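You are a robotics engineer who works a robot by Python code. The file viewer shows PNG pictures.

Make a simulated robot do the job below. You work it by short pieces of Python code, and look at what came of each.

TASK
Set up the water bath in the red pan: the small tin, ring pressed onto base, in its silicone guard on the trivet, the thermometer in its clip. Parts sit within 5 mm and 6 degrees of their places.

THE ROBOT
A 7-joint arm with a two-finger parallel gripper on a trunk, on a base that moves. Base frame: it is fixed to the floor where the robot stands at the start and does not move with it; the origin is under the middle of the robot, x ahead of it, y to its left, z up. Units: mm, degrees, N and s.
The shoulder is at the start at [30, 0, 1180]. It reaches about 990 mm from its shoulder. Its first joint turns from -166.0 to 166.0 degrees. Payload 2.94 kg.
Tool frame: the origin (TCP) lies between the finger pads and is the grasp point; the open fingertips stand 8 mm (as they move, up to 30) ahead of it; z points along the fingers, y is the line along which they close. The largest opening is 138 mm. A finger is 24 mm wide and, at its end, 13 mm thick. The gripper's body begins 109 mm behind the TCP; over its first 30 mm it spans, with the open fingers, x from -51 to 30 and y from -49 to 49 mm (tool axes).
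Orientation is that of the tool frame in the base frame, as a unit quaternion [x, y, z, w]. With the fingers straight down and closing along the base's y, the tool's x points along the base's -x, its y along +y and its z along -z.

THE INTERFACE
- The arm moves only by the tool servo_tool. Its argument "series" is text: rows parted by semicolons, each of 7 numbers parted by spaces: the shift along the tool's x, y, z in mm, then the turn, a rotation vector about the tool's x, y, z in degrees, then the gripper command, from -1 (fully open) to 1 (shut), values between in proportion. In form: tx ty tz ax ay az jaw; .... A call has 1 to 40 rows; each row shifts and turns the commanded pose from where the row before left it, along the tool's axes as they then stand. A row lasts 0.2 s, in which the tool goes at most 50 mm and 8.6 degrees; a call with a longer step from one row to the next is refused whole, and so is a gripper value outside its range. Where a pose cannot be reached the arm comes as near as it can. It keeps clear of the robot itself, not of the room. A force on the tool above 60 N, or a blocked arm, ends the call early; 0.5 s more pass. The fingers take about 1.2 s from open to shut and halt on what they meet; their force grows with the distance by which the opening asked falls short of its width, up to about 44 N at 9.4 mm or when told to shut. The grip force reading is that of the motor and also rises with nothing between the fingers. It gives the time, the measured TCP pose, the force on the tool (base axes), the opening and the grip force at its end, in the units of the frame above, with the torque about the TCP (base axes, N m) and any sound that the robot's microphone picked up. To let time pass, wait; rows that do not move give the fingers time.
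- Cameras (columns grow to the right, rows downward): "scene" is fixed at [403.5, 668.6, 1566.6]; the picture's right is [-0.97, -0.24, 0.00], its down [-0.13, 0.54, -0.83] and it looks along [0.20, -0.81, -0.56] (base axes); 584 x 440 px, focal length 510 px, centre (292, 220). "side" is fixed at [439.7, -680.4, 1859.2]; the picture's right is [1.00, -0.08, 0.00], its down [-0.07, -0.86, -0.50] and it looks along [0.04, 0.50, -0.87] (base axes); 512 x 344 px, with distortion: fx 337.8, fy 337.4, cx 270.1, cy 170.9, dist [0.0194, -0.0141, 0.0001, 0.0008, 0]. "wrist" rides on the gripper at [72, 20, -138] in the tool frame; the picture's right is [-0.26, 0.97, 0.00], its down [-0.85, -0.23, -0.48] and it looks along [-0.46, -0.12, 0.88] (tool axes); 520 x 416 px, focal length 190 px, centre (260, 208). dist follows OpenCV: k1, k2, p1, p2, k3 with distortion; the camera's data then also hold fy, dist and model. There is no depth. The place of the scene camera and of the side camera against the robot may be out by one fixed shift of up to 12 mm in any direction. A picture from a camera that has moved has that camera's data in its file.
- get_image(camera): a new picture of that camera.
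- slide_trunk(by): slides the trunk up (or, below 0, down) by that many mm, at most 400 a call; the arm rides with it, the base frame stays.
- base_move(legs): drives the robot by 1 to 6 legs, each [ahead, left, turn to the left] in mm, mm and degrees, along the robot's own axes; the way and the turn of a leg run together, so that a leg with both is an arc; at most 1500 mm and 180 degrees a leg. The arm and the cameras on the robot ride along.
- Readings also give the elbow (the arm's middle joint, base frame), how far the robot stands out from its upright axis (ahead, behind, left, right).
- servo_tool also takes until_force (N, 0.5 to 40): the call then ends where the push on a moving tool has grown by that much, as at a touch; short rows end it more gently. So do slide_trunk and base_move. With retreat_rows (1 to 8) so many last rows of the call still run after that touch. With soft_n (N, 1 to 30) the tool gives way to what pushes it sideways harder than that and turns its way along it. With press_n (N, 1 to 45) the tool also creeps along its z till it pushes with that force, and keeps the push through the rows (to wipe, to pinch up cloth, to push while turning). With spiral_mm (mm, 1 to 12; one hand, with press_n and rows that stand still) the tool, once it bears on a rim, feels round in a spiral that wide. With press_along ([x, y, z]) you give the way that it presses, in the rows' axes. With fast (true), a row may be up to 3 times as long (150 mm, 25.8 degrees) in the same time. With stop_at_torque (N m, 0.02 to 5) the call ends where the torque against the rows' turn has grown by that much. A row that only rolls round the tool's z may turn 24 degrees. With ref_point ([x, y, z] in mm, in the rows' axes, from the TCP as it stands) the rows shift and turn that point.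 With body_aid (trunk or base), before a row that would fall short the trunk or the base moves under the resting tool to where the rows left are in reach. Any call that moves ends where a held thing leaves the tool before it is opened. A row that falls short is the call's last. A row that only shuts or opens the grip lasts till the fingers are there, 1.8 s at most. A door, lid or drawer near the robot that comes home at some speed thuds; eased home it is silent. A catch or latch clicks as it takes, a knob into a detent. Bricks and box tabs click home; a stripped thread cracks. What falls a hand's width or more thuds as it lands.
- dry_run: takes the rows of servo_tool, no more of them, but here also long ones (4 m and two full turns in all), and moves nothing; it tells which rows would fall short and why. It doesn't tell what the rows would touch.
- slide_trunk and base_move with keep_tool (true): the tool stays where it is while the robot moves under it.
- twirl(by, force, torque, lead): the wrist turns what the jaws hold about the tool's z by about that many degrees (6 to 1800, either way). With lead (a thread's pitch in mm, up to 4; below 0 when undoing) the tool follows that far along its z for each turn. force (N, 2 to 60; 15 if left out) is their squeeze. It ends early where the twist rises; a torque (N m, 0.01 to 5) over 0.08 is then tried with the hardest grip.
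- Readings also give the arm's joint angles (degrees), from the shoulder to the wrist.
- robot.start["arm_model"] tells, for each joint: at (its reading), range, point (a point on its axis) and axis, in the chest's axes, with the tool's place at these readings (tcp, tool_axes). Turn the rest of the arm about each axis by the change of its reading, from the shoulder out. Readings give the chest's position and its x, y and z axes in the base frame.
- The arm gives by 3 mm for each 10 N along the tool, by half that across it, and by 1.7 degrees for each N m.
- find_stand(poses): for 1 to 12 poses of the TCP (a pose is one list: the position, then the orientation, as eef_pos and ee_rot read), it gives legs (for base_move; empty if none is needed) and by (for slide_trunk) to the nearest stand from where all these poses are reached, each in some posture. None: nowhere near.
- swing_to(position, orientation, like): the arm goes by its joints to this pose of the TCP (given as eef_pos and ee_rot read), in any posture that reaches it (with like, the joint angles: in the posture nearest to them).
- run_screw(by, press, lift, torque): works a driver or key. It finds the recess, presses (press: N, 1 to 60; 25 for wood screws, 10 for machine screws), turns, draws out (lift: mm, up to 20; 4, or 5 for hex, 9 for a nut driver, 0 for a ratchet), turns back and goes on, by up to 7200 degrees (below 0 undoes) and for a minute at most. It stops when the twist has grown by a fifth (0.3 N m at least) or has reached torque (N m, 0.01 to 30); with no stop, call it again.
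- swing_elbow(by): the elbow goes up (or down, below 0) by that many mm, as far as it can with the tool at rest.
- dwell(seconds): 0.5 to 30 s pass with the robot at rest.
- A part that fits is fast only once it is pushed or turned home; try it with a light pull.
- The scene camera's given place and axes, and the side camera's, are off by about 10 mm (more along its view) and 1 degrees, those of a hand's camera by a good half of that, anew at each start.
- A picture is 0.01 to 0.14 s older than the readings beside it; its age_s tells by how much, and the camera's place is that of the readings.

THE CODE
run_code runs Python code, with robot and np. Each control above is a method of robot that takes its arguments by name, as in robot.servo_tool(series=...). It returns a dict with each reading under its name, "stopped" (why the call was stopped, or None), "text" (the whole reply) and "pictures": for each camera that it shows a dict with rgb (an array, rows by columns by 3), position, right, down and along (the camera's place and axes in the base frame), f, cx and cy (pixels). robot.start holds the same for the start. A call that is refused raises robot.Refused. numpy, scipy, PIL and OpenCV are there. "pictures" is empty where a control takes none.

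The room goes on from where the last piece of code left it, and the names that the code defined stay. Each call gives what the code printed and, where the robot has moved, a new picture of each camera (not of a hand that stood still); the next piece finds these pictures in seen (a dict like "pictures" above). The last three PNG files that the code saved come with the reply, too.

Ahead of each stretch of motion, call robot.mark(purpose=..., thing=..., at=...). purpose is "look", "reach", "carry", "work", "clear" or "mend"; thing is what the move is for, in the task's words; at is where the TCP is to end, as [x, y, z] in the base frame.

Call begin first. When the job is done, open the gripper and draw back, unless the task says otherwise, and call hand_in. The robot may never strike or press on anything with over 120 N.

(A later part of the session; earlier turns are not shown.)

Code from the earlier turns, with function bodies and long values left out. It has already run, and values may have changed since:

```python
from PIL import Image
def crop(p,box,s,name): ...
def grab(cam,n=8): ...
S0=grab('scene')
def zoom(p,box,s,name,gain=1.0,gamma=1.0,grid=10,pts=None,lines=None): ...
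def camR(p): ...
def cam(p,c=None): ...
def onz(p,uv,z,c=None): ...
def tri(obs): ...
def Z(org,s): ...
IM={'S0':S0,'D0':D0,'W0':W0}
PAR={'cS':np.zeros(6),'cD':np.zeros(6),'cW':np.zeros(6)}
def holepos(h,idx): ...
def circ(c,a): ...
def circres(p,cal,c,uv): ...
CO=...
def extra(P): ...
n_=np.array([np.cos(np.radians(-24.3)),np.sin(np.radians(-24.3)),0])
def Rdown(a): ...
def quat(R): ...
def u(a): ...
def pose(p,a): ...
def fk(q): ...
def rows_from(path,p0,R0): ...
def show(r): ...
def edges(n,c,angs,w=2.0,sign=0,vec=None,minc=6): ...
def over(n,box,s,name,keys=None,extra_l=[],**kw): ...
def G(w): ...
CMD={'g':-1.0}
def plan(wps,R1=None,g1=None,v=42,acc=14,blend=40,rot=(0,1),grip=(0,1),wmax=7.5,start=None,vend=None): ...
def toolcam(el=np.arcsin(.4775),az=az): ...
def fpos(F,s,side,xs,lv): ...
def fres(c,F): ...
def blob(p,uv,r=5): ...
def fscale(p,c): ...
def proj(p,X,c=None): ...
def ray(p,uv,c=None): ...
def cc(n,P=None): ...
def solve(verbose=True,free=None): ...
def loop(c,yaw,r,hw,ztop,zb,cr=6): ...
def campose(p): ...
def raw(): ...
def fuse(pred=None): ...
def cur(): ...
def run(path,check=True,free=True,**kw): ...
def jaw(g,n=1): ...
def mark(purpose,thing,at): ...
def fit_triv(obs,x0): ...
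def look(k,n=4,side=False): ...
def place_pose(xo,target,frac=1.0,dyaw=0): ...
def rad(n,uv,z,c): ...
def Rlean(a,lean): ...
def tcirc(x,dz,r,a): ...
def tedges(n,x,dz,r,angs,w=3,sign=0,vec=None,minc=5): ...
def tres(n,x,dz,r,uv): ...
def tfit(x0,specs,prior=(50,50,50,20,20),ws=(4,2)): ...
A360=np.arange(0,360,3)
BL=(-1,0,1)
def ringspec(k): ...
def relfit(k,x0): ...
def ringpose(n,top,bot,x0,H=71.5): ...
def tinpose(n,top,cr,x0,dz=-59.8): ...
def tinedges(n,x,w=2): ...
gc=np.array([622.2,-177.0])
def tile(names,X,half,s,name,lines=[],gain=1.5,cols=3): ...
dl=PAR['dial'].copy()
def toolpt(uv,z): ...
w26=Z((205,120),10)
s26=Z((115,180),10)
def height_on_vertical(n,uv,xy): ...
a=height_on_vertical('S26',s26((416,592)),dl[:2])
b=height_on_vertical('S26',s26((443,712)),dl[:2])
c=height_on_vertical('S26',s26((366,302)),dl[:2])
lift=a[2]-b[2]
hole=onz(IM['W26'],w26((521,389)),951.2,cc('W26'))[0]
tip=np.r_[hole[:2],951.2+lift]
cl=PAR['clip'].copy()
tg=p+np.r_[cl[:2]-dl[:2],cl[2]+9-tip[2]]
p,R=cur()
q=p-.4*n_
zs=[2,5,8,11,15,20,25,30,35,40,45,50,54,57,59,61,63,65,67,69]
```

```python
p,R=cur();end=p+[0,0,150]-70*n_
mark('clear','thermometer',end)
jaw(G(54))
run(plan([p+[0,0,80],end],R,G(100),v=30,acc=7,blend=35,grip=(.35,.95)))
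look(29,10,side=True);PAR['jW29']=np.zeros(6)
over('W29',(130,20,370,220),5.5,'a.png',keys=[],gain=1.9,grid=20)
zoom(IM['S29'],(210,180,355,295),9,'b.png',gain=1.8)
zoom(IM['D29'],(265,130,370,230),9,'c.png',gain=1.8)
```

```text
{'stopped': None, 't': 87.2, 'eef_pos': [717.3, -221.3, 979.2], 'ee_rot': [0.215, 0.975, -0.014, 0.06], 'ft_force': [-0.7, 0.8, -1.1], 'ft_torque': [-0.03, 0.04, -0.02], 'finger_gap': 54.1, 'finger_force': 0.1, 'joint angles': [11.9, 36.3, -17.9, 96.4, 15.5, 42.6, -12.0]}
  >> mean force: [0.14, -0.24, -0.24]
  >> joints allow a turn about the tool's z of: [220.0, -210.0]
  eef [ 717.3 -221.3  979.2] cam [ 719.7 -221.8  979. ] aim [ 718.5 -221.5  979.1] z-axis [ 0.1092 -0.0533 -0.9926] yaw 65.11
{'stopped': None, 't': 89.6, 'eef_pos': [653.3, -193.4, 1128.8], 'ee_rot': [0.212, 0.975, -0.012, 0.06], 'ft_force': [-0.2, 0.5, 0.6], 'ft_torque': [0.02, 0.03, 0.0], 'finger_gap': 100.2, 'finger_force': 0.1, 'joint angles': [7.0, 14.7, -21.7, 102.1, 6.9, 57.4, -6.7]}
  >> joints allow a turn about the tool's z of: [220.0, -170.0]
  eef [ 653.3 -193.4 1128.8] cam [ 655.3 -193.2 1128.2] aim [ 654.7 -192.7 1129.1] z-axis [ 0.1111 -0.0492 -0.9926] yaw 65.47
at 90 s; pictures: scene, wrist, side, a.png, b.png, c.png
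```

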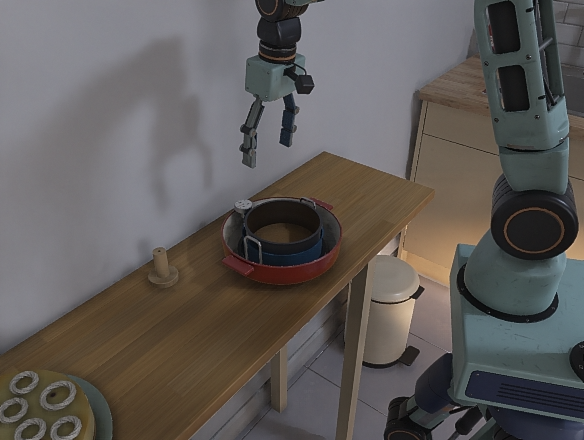

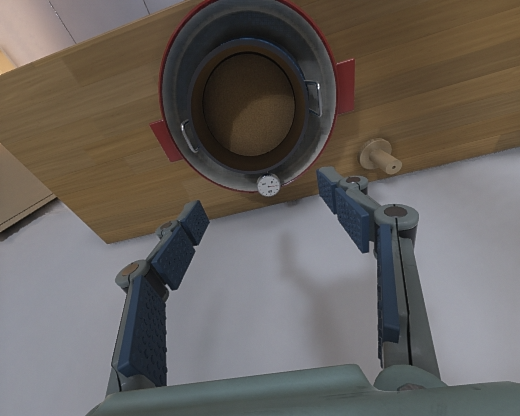

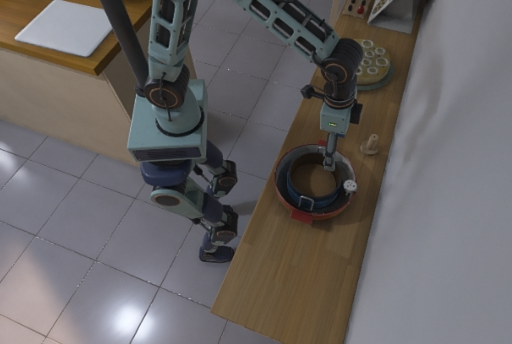

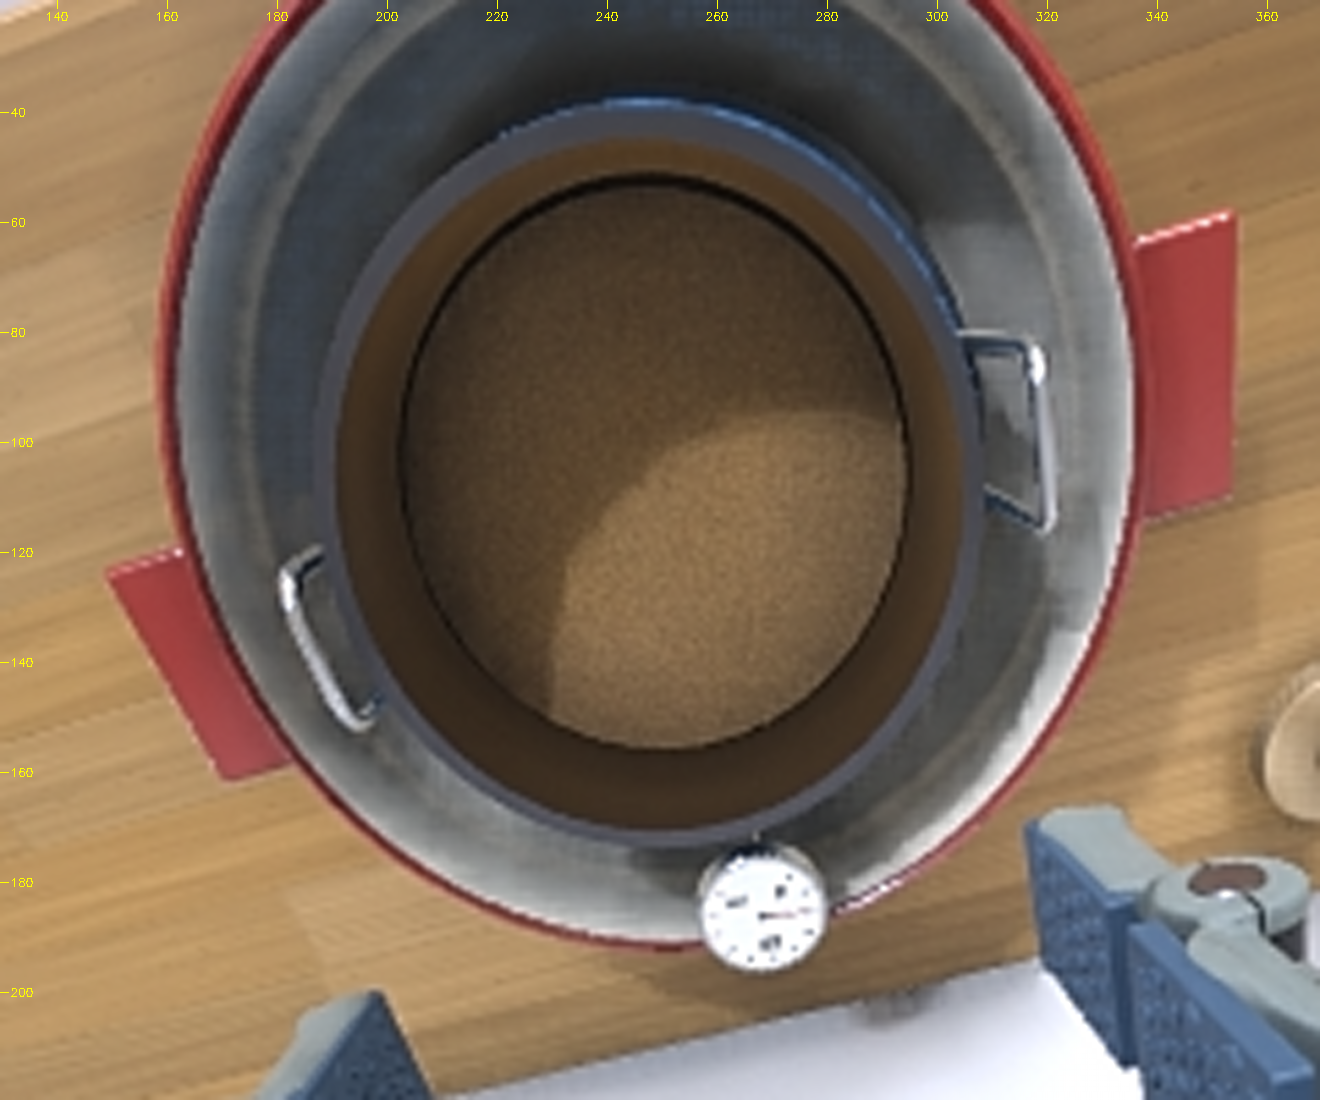

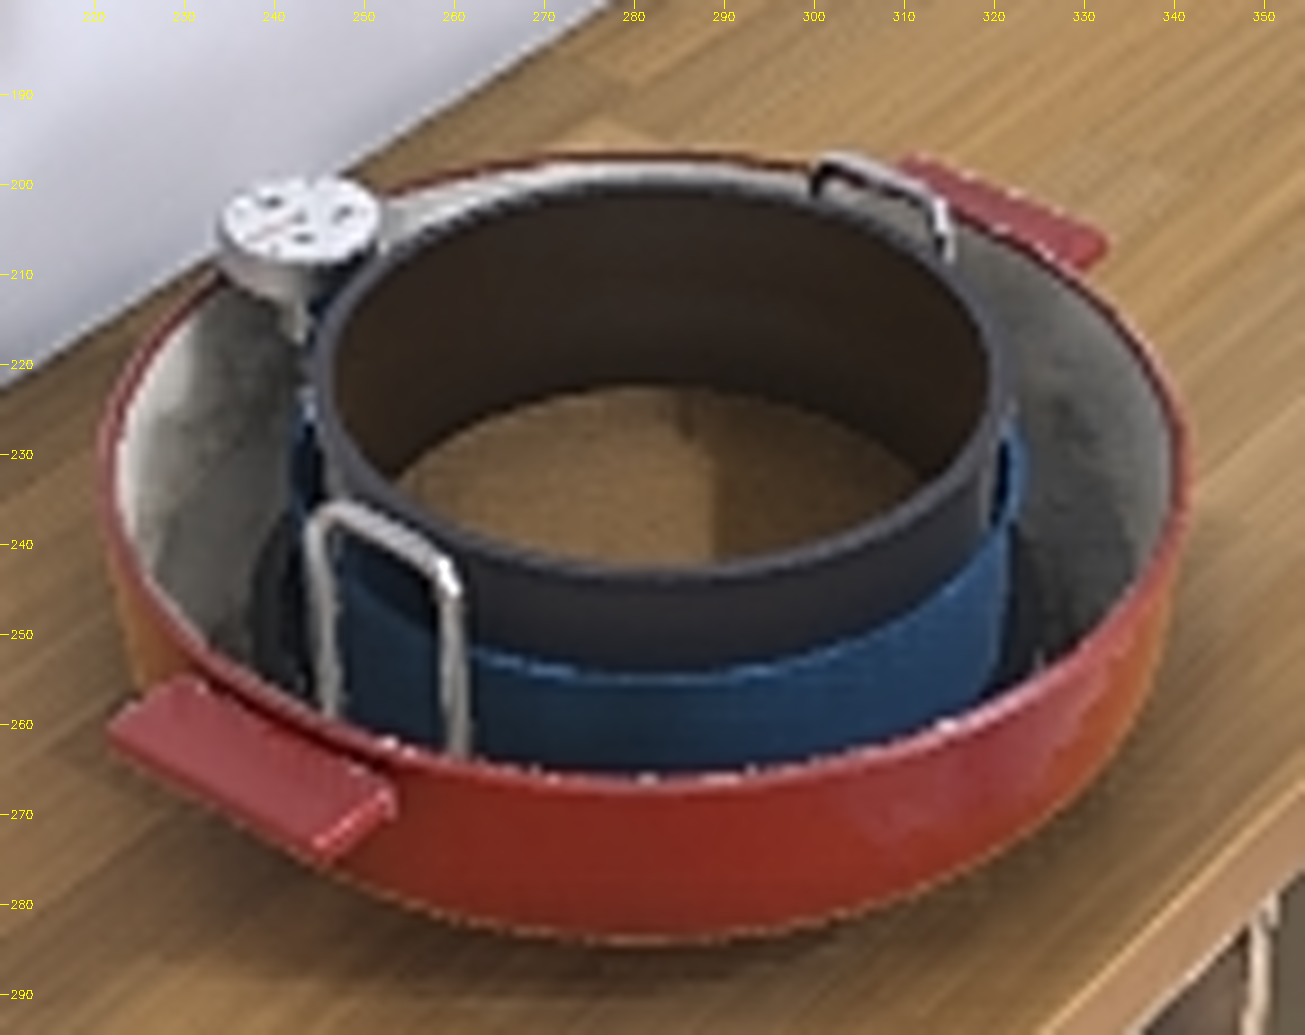

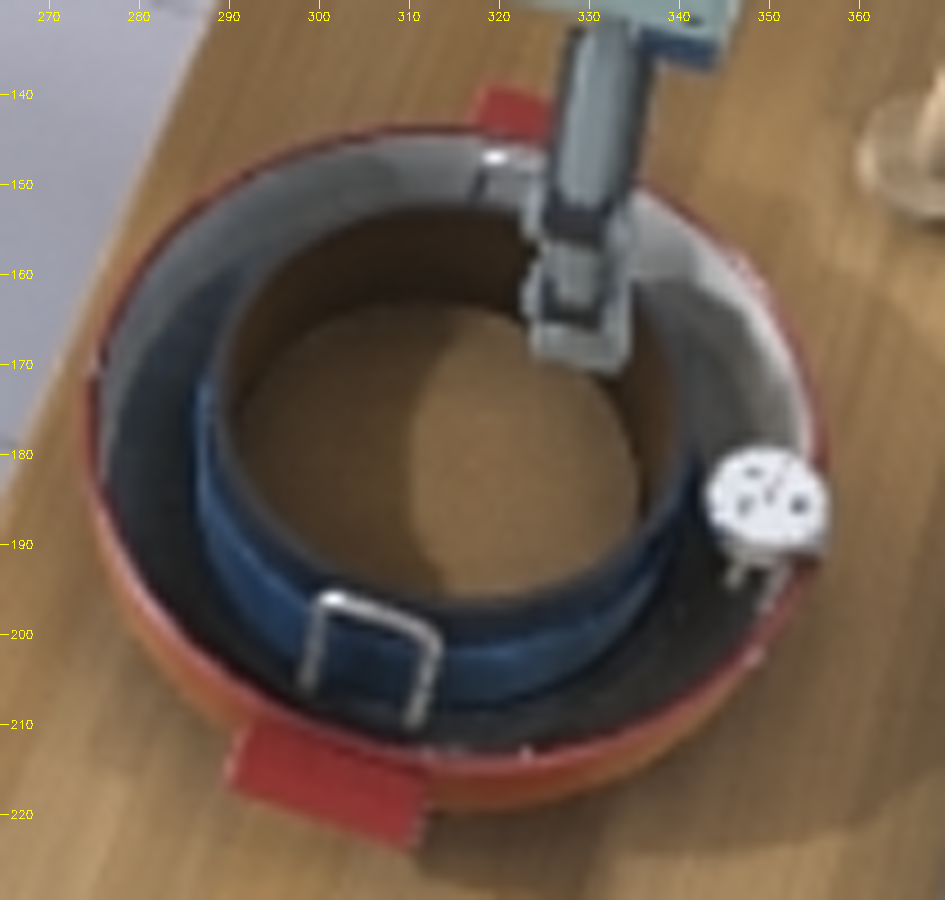

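```python
w29=Z((130,20),5.5)
CO['panin'].append(('W29',edges('W29',PAR['panin'],np.r_[-10:320:4],3,-1,(-.5,1,1))))
solve(['jW29'],free=['jW29'])
print('pan',PAR['panin'].round(1))
x=np.r_[gc,966,0,0]
for w in (3,1.5):
    x=tinpose('W29',tedges('W29',x,0,76.1,A360,w,1,(-1,0,2)),tedges('W29',x,-59.8,73.2,A360,w,-1,None,minc=3),x)
xg=tfit(np.r_[gc,941.6,0,0],[('W29',0,85.2,np.r_[105:165:3],-1,BL),('S29',0,85.2,np.r_[-200:-165:4],-1,BL),('D29',0,85.2,np.r_[165:225:5],-1,BL)],prior=(5,5,.5,.3,.3))
H=onz(IM['W29'],w29((291,575),(358,722),(1037,348),(1046,526)),970.5,cc('W29'));print('trivet centre from handles',H.mean(0).round(1))
X,e=tri([(IM['W29'],w29((763,916)),cc('W29')),(IM['S29'],Z((210,180),9)((297,218)),cc('S29')),(IM['D29'],Z((265,130),9)((769,496)),cc('D29'))]);print('hub - clip top',(X-PAR['clip']).round(1),e)
d=np.abs(IM['S29']['f32']-S0['f32']).mean(2);Image.fromarray(np.clip(d*5,0,255).astype(np.uint8)).resize((1168,880)).save('a.png')
```

```text
rms 0.7296172054266536 cost 468.4362825293018
jW29 [-0.55 -0.58 -1.65  0.05 -0.02 -0.01] +- [0.5 0.5 0.4 0.1 0.1 0.1]
pan [ 624.4 -177.5  943.4  122.5]
[ 620.63 -177.74  963.8    -0.24   -0.51] 0.58 120 120 bottom [[ 621.26 -178.03  892.8 ]]
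[ 620.62 -177.76  963.79   -0.21   -0.53] 0.58 120 120 bottom [[ 621.27 -178.03  892.79]]
fit [ 620.28 -176.87  940.86   -0.01   -0.38] +- [0.3  0.32 1.02 0.3  0.56] [('W29', 12, 0.03, 0.18), ('S29', 8, 0.1, 0.56), ('D29', 3, -1.31, 0.32)]
trivet centre from handles [ 623.8 -175.4  970.5]
hub - clip top [ 1.3  0.5 11.5] [0.9, 1.0, 0.7]
at 90 s; pictures: a.png
```

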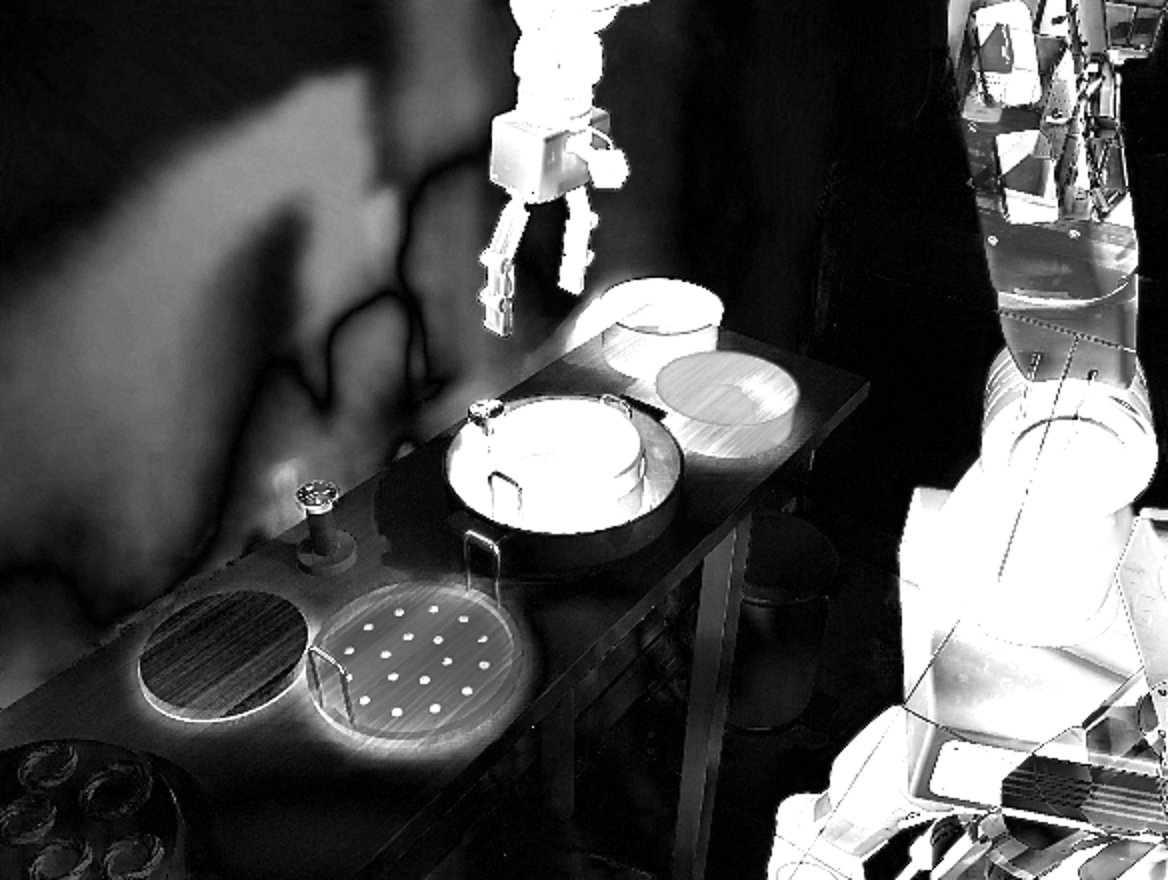

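```python
for n in ('W27','W28'):
    CO['panin'].append((n,edges(n,PAR['panin'],np.r_[0:310:4],3.5,-1,(-.5,1,1))))
solve(['jW27','jW28'],free=['jW27','jW28'])
for n in ('W27','W28','W29'):
    y=x.copy()
    for w in (3,1.5): y=tinpose(n,tedges(n,y,0,76.1,A360,w,1,(-1,0,2)),tedges(n,y,-59.8,73.2,A360,w,-1,None,minc=3),y)
    print(n,'offset from pan',(tcirc(y,-35,0,0)[0][:2]-PAR['panin'][:2]).round(1))
```

```text
rms 0.7185543906555497 cost 470.5389476626711
jW27 [-0.72  0.38  0.23 -0.01 -0.02 -0.01] +- [0.4 0.3 0.4 0.1 0.1 0.1]
jW28 [-0.26 -1.34  0.11  0.02 -0.   -0.  ] +- [0.3 0.3 0.4 0.1 0.1 0.1]
[ 621.28 -178.13  965.11    0.39    0.7 ] 0.48 63 79 bottom [[ 620.42 -177.65  894.12]]
[ 621.28 -178.12  965.17    0.41    0.7 ] 0.46 63 78 bottom [[ 620.41 -177.62  894.18]]
W27 offset from pan [-3.5 -0.4]
[ 621.33 -177.96  965.54    0.11    0.6 ] 0.27 61 72 bottom [[ 620.58 -177.83  894.55]]
[ 621.32 -177.95  965.6     0.12    0.63] 0.28 64 71 bottom [[ 620.54 -177.8   894.61]]
W28 offset from pan [-3.4 -0.4]
[ 620.63 -177.75  963.77   -0.22   -0.52] 0.57 120 120 bottom [[ 621.28 -178.02  892.77]]
[ 620.62 -177.76  963.78   -0.21   -0.53] 0.58 120 120 bottom [[ 621.28 -178.02  892.79]]
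W29 offset from pan [-3.4 -0.4]
at 90 s; pictures: none, as the robot has not moved
```

Request:
hand_in()

```text
Handed in.
```

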